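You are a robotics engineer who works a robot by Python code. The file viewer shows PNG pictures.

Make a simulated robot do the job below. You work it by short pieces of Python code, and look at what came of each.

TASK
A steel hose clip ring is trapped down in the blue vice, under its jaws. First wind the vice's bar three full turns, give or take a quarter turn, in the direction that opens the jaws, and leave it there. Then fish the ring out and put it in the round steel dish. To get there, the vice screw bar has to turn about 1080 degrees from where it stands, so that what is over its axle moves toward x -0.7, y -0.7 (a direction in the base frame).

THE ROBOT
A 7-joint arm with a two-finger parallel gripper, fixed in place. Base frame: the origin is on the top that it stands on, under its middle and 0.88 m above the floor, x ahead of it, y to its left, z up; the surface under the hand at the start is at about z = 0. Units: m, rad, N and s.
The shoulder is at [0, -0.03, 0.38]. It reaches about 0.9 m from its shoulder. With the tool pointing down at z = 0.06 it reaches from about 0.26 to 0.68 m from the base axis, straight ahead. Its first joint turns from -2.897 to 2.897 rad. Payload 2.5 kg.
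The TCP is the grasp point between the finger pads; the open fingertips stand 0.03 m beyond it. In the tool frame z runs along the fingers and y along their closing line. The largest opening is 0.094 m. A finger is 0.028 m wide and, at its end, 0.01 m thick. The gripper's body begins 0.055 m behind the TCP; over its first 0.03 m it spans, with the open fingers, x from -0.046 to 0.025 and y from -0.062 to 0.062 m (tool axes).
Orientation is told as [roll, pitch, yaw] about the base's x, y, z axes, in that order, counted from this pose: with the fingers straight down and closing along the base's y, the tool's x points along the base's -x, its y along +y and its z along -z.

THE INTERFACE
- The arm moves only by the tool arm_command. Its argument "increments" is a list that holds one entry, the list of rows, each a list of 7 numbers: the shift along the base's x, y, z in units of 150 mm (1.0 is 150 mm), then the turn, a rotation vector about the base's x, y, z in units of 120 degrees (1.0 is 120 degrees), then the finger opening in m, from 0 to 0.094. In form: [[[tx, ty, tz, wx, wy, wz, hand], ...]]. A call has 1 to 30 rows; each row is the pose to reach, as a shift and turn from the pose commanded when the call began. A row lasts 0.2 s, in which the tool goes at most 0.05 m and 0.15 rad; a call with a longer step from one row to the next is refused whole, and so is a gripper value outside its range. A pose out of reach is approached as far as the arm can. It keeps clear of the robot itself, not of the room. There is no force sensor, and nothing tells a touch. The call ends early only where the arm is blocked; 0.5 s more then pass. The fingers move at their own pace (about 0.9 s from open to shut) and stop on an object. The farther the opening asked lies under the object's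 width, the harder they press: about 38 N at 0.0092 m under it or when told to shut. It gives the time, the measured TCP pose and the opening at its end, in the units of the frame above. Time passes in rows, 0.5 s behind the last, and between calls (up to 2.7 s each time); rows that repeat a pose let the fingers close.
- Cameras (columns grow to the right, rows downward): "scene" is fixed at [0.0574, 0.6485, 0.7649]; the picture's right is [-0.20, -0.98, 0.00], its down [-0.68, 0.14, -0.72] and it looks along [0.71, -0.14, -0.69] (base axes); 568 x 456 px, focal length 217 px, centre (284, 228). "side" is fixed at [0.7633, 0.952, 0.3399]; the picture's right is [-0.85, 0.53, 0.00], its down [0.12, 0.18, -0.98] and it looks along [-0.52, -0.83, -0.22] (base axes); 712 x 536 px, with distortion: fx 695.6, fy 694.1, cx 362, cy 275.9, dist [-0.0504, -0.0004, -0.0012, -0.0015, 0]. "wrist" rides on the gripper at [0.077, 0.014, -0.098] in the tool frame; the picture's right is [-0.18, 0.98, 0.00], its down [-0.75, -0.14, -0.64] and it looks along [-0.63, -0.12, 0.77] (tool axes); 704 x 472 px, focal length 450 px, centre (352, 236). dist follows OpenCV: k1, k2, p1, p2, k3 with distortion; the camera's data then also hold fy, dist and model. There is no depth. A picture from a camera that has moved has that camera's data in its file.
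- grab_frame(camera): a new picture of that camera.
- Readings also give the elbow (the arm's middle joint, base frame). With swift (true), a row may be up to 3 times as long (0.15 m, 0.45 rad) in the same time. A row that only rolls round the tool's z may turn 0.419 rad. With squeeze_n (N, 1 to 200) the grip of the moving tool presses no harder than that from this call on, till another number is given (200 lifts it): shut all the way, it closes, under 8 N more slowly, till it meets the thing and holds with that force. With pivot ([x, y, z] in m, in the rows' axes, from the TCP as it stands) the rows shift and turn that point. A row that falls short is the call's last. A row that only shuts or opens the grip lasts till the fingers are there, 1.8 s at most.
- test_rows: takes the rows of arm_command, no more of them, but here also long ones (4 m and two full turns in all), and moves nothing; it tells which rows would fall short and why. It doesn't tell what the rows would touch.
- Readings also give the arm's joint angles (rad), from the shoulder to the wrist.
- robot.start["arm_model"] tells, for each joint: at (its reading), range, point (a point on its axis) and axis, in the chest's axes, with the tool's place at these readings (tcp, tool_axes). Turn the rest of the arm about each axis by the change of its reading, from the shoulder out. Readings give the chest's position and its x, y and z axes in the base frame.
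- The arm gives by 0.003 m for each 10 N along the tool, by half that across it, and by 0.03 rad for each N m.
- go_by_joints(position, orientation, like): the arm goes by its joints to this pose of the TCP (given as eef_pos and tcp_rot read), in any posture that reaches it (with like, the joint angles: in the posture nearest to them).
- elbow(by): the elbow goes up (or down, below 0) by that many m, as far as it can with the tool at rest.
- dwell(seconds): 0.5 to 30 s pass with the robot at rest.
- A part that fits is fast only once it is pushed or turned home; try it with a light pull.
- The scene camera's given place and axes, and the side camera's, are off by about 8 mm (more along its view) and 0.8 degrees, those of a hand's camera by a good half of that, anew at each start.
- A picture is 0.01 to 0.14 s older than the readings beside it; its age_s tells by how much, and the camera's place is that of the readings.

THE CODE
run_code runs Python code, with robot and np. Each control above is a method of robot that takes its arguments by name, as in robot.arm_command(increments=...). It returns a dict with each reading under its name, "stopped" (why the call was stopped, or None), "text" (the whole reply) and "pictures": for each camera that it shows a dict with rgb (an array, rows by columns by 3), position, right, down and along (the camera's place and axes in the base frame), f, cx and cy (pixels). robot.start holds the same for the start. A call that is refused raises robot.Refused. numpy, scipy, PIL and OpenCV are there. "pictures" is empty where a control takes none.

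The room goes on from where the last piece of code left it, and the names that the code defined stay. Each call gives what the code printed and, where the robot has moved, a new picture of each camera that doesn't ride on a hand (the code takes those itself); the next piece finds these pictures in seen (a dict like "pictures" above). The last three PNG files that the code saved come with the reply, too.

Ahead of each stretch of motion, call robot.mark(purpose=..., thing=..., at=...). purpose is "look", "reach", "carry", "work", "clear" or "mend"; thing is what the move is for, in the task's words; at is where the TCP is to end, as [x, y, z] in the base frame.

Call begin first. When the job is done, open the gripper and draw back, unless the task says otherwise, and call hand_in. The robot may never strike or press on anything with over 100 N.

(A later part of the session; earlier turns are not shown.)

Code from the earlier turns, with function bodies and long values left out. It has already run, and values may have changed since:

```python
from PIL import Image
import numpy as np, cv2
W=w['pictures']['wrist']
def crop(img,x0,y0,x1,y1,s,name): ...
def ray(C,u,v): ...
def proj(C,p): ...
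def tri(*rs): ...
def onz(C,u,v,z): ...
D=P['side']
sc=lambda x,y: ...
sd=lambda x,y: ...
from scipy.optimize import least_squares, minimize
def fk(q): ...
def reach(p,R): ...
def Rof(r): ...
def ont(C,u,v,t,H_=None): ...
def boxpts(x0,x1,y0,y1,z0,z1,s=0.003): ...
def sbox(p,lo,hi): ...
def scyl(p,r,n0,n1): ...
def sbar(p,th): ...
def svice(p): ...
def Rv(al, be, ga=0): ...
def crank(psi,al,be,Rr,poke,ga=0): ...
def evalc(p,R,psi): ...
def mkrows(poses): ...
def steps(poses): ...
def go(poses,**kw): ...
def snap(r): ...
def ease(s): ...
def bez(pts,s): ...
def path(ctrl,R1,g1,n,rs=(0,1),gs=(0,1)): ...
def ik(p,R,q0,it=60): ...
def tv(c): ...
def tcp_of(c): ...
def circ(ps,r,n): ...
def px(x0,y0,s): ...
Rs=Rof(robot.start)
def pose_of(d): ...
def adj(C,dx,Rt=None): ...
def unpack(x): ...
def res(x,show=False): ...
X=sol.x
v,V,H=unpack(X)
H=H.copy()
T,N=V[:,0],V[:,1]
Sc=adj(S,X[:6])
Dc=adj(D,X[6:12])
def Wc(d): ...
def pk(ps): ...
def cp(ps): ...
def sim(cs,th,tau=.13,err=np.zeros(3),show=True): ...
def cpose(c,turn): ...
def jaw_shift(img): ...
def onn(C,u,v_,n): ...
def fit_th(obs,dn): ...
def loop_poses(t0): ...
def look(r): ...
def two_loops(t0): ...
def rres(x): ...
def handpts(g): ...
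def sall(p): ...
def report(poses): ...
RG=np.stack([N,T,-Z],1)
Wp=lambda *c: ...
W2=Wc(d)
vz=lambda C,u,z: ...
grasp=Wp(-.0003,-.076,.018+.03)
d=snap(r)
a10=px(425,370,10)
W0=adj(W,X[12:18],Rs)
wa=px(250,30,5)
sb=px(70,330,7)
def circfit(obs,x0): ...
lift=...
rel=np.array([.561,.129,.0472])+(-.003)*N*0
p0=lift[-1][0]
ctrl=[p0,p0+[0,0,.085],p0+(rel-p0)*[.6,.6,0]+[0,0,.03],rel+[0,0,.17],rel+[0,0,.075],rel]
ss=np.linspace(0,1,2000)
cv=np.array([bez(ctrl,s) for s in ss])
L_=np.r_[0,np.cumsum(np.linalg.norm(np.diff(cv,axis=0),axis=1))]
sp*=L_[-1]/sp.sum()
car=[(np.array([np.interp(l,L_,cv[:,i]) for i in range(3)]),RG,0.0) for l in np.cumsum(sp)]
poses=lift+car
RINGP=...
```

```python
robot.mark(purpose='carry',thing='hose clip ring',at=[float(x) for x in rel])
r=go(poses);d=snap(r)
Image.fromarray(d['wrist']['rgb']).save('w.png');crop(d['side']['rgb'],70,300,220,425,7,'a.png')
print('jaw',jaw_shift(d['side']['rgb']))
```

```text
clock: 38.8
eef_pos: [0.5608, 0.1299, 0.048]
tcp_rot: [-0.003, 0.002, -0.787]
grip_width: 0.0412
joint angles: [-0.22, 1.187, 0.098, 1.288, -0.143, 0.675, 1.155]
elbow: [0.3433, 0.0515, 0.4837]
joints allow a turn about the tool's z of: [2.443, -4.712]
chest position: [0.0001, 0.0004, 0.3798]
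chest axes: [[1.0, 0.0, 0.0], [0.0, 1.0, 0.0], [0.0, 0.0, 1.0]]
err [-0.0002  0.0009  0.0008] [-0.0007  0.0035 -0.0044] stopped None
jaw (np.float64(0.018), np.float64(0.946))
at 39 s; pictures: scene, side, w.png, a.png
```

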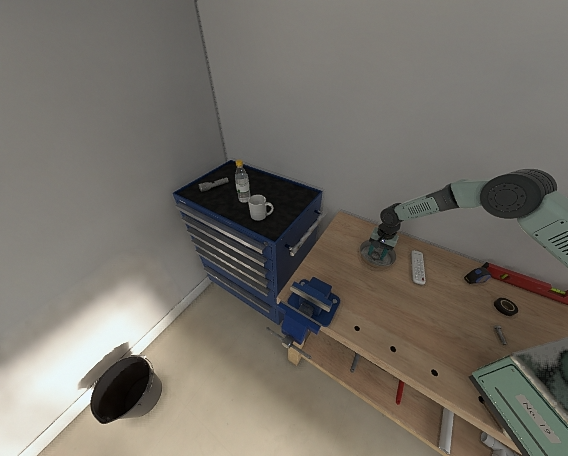

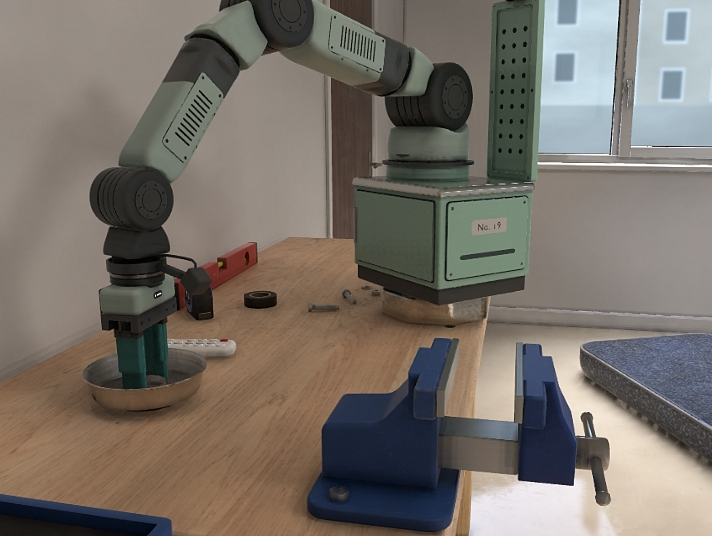

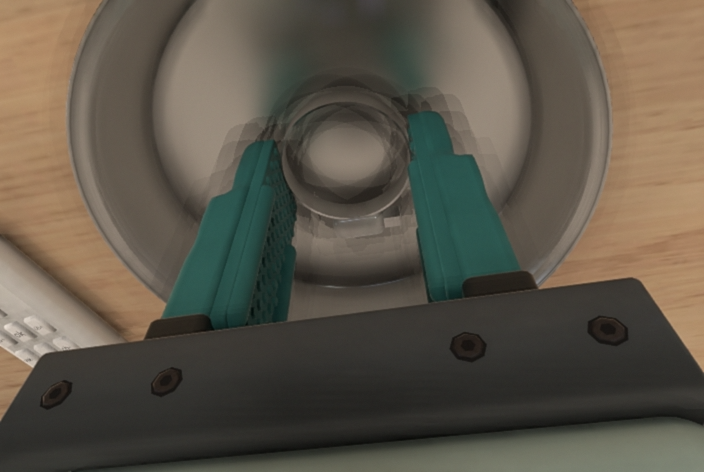

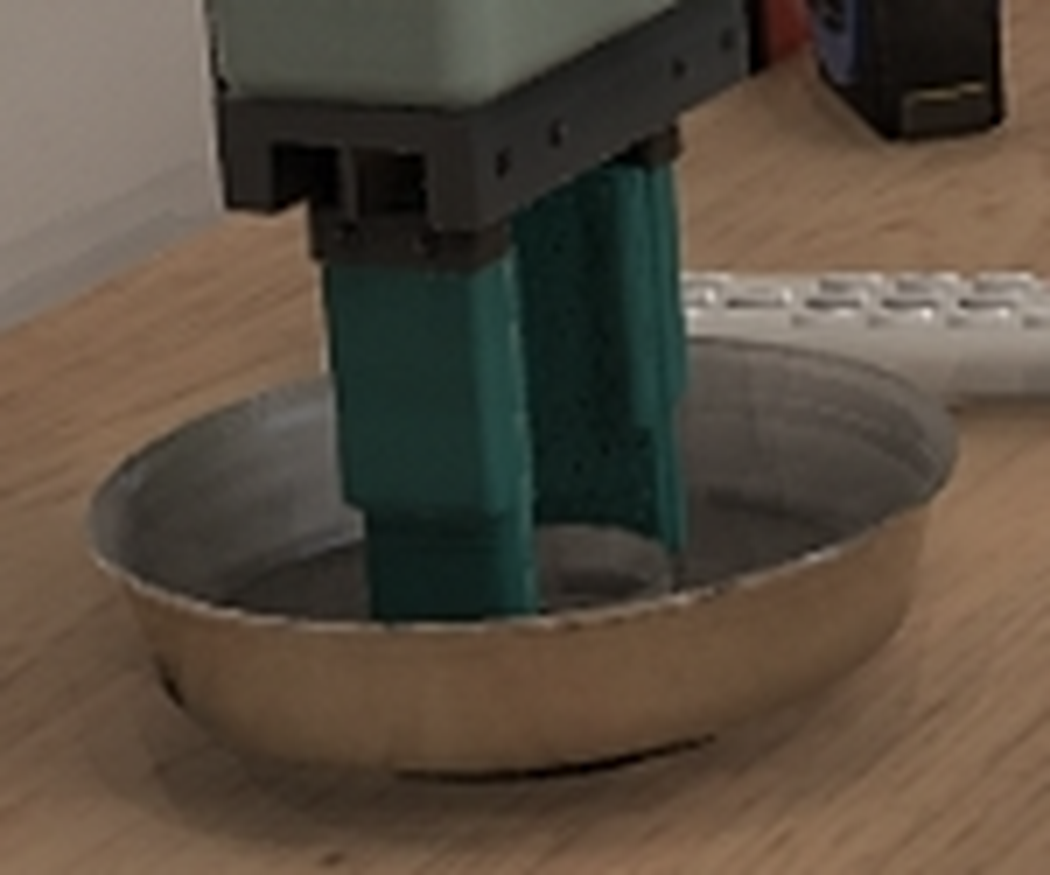

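```python
up=rel+[0,0,.15]
poses=[(rel,RG,.06)]+[(rel+[0,0,z_],RG,g) for z_,g in[(.008,.06),(.028,.06),(.057,.07),(.09,.084),(.12,.094),(.141,.094),(.15,.094)]]
robot.mark(purpose='clear',thing='hose clip ring',at=[float(x) for x in up])
r=go(poses);d=snap(r)
Image.fromarray(d['wrist']['rgb']).save('w.png');crop(d['side']['rgb'],70,330,220,425,7,'a.png');crop(d['side']['rgb'],420,330,640,520,4,'b.png')
print('jaw',jaw_shift(d['side']['rgb']))
```

```text
clock: 41.2
eef_pos: [0.5602, 0.1299, 0.1982]
tcp_rot: [0.002, -0.004, -0.786]
grip_width: 0.0938
joint angles: [-0.194, 0.897, 0.14, 1.368, -0.143, 0.885, 1.157]
elbow: [0.3017, 0.0332, 0.5797]
joints allow a turn about the tool's z of: [2.443, -4.712]
chest position: [0.0001, 0.0004, 0.3798]
chest axes: [[1.0, 0.0, 0.0], [0.0, 1.0, 0.0], [0.0, 0.0, 1.0]]
err [-0.0008  0.0009  0.001 ] [-0.0014 -0.0042 -0.0034] stopped None
jaw (np.float64(0.018), np.float64(0.946))
at 41 s; pictures: scene, side, w.png, a.png, b.png
```

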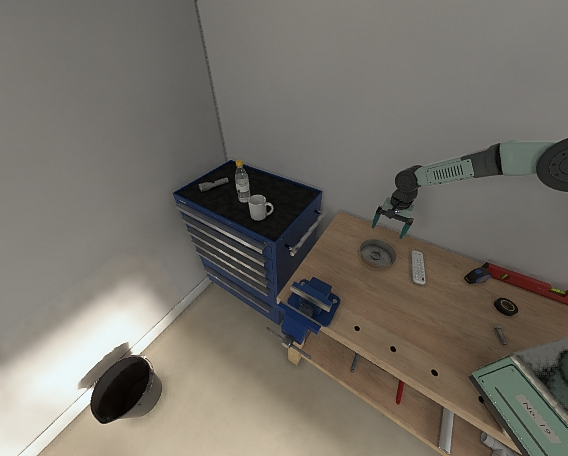

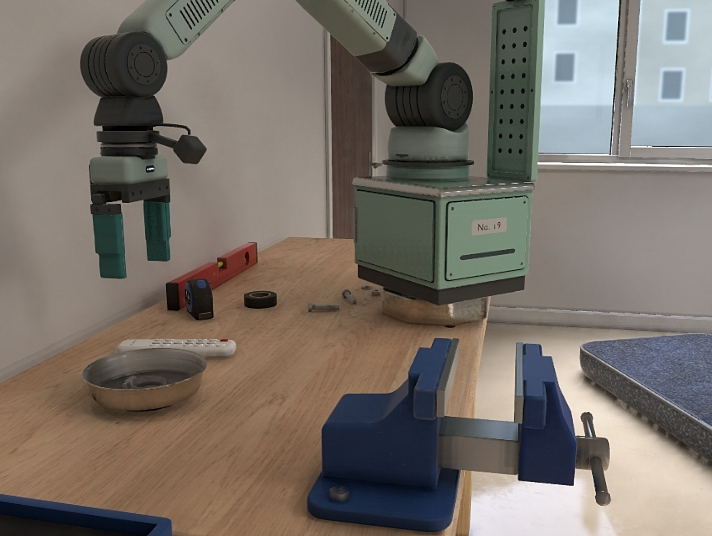

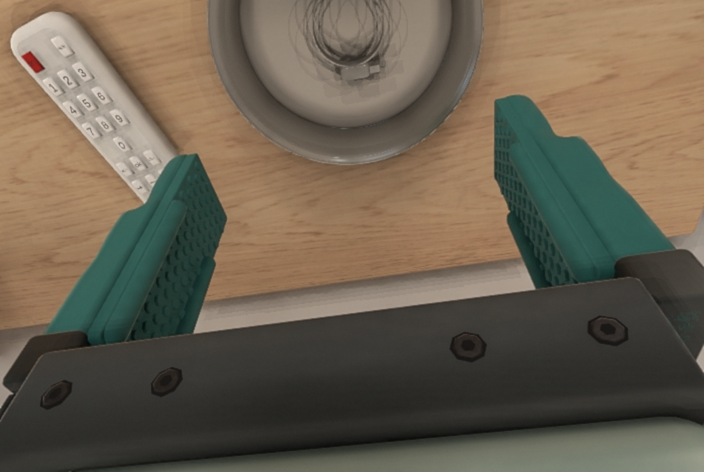

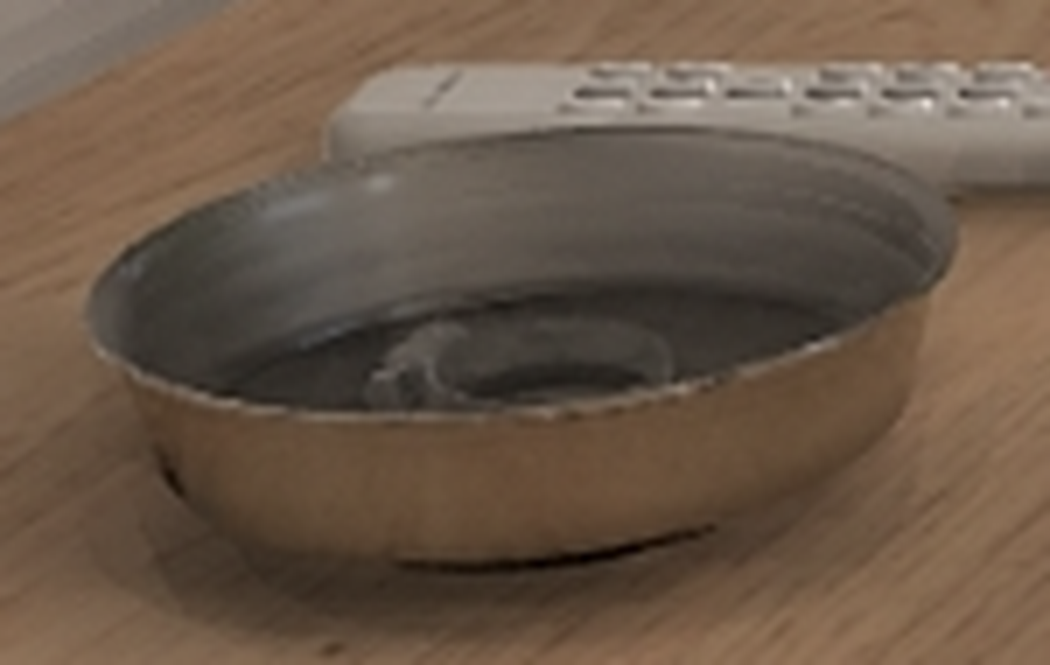

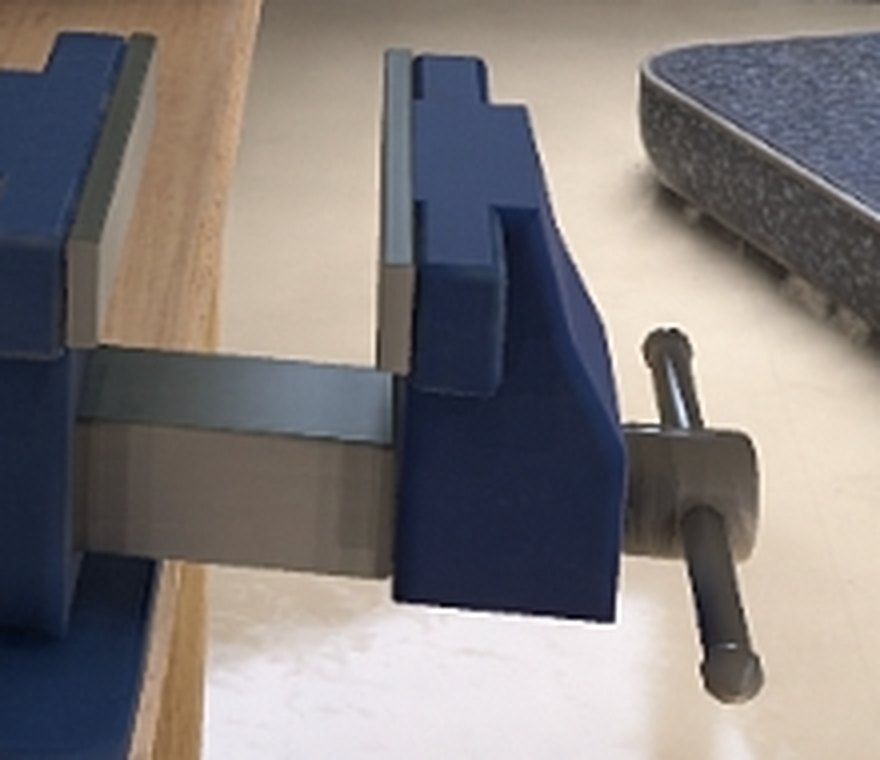

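Request:
hand_in()

```text
Handed in.
```

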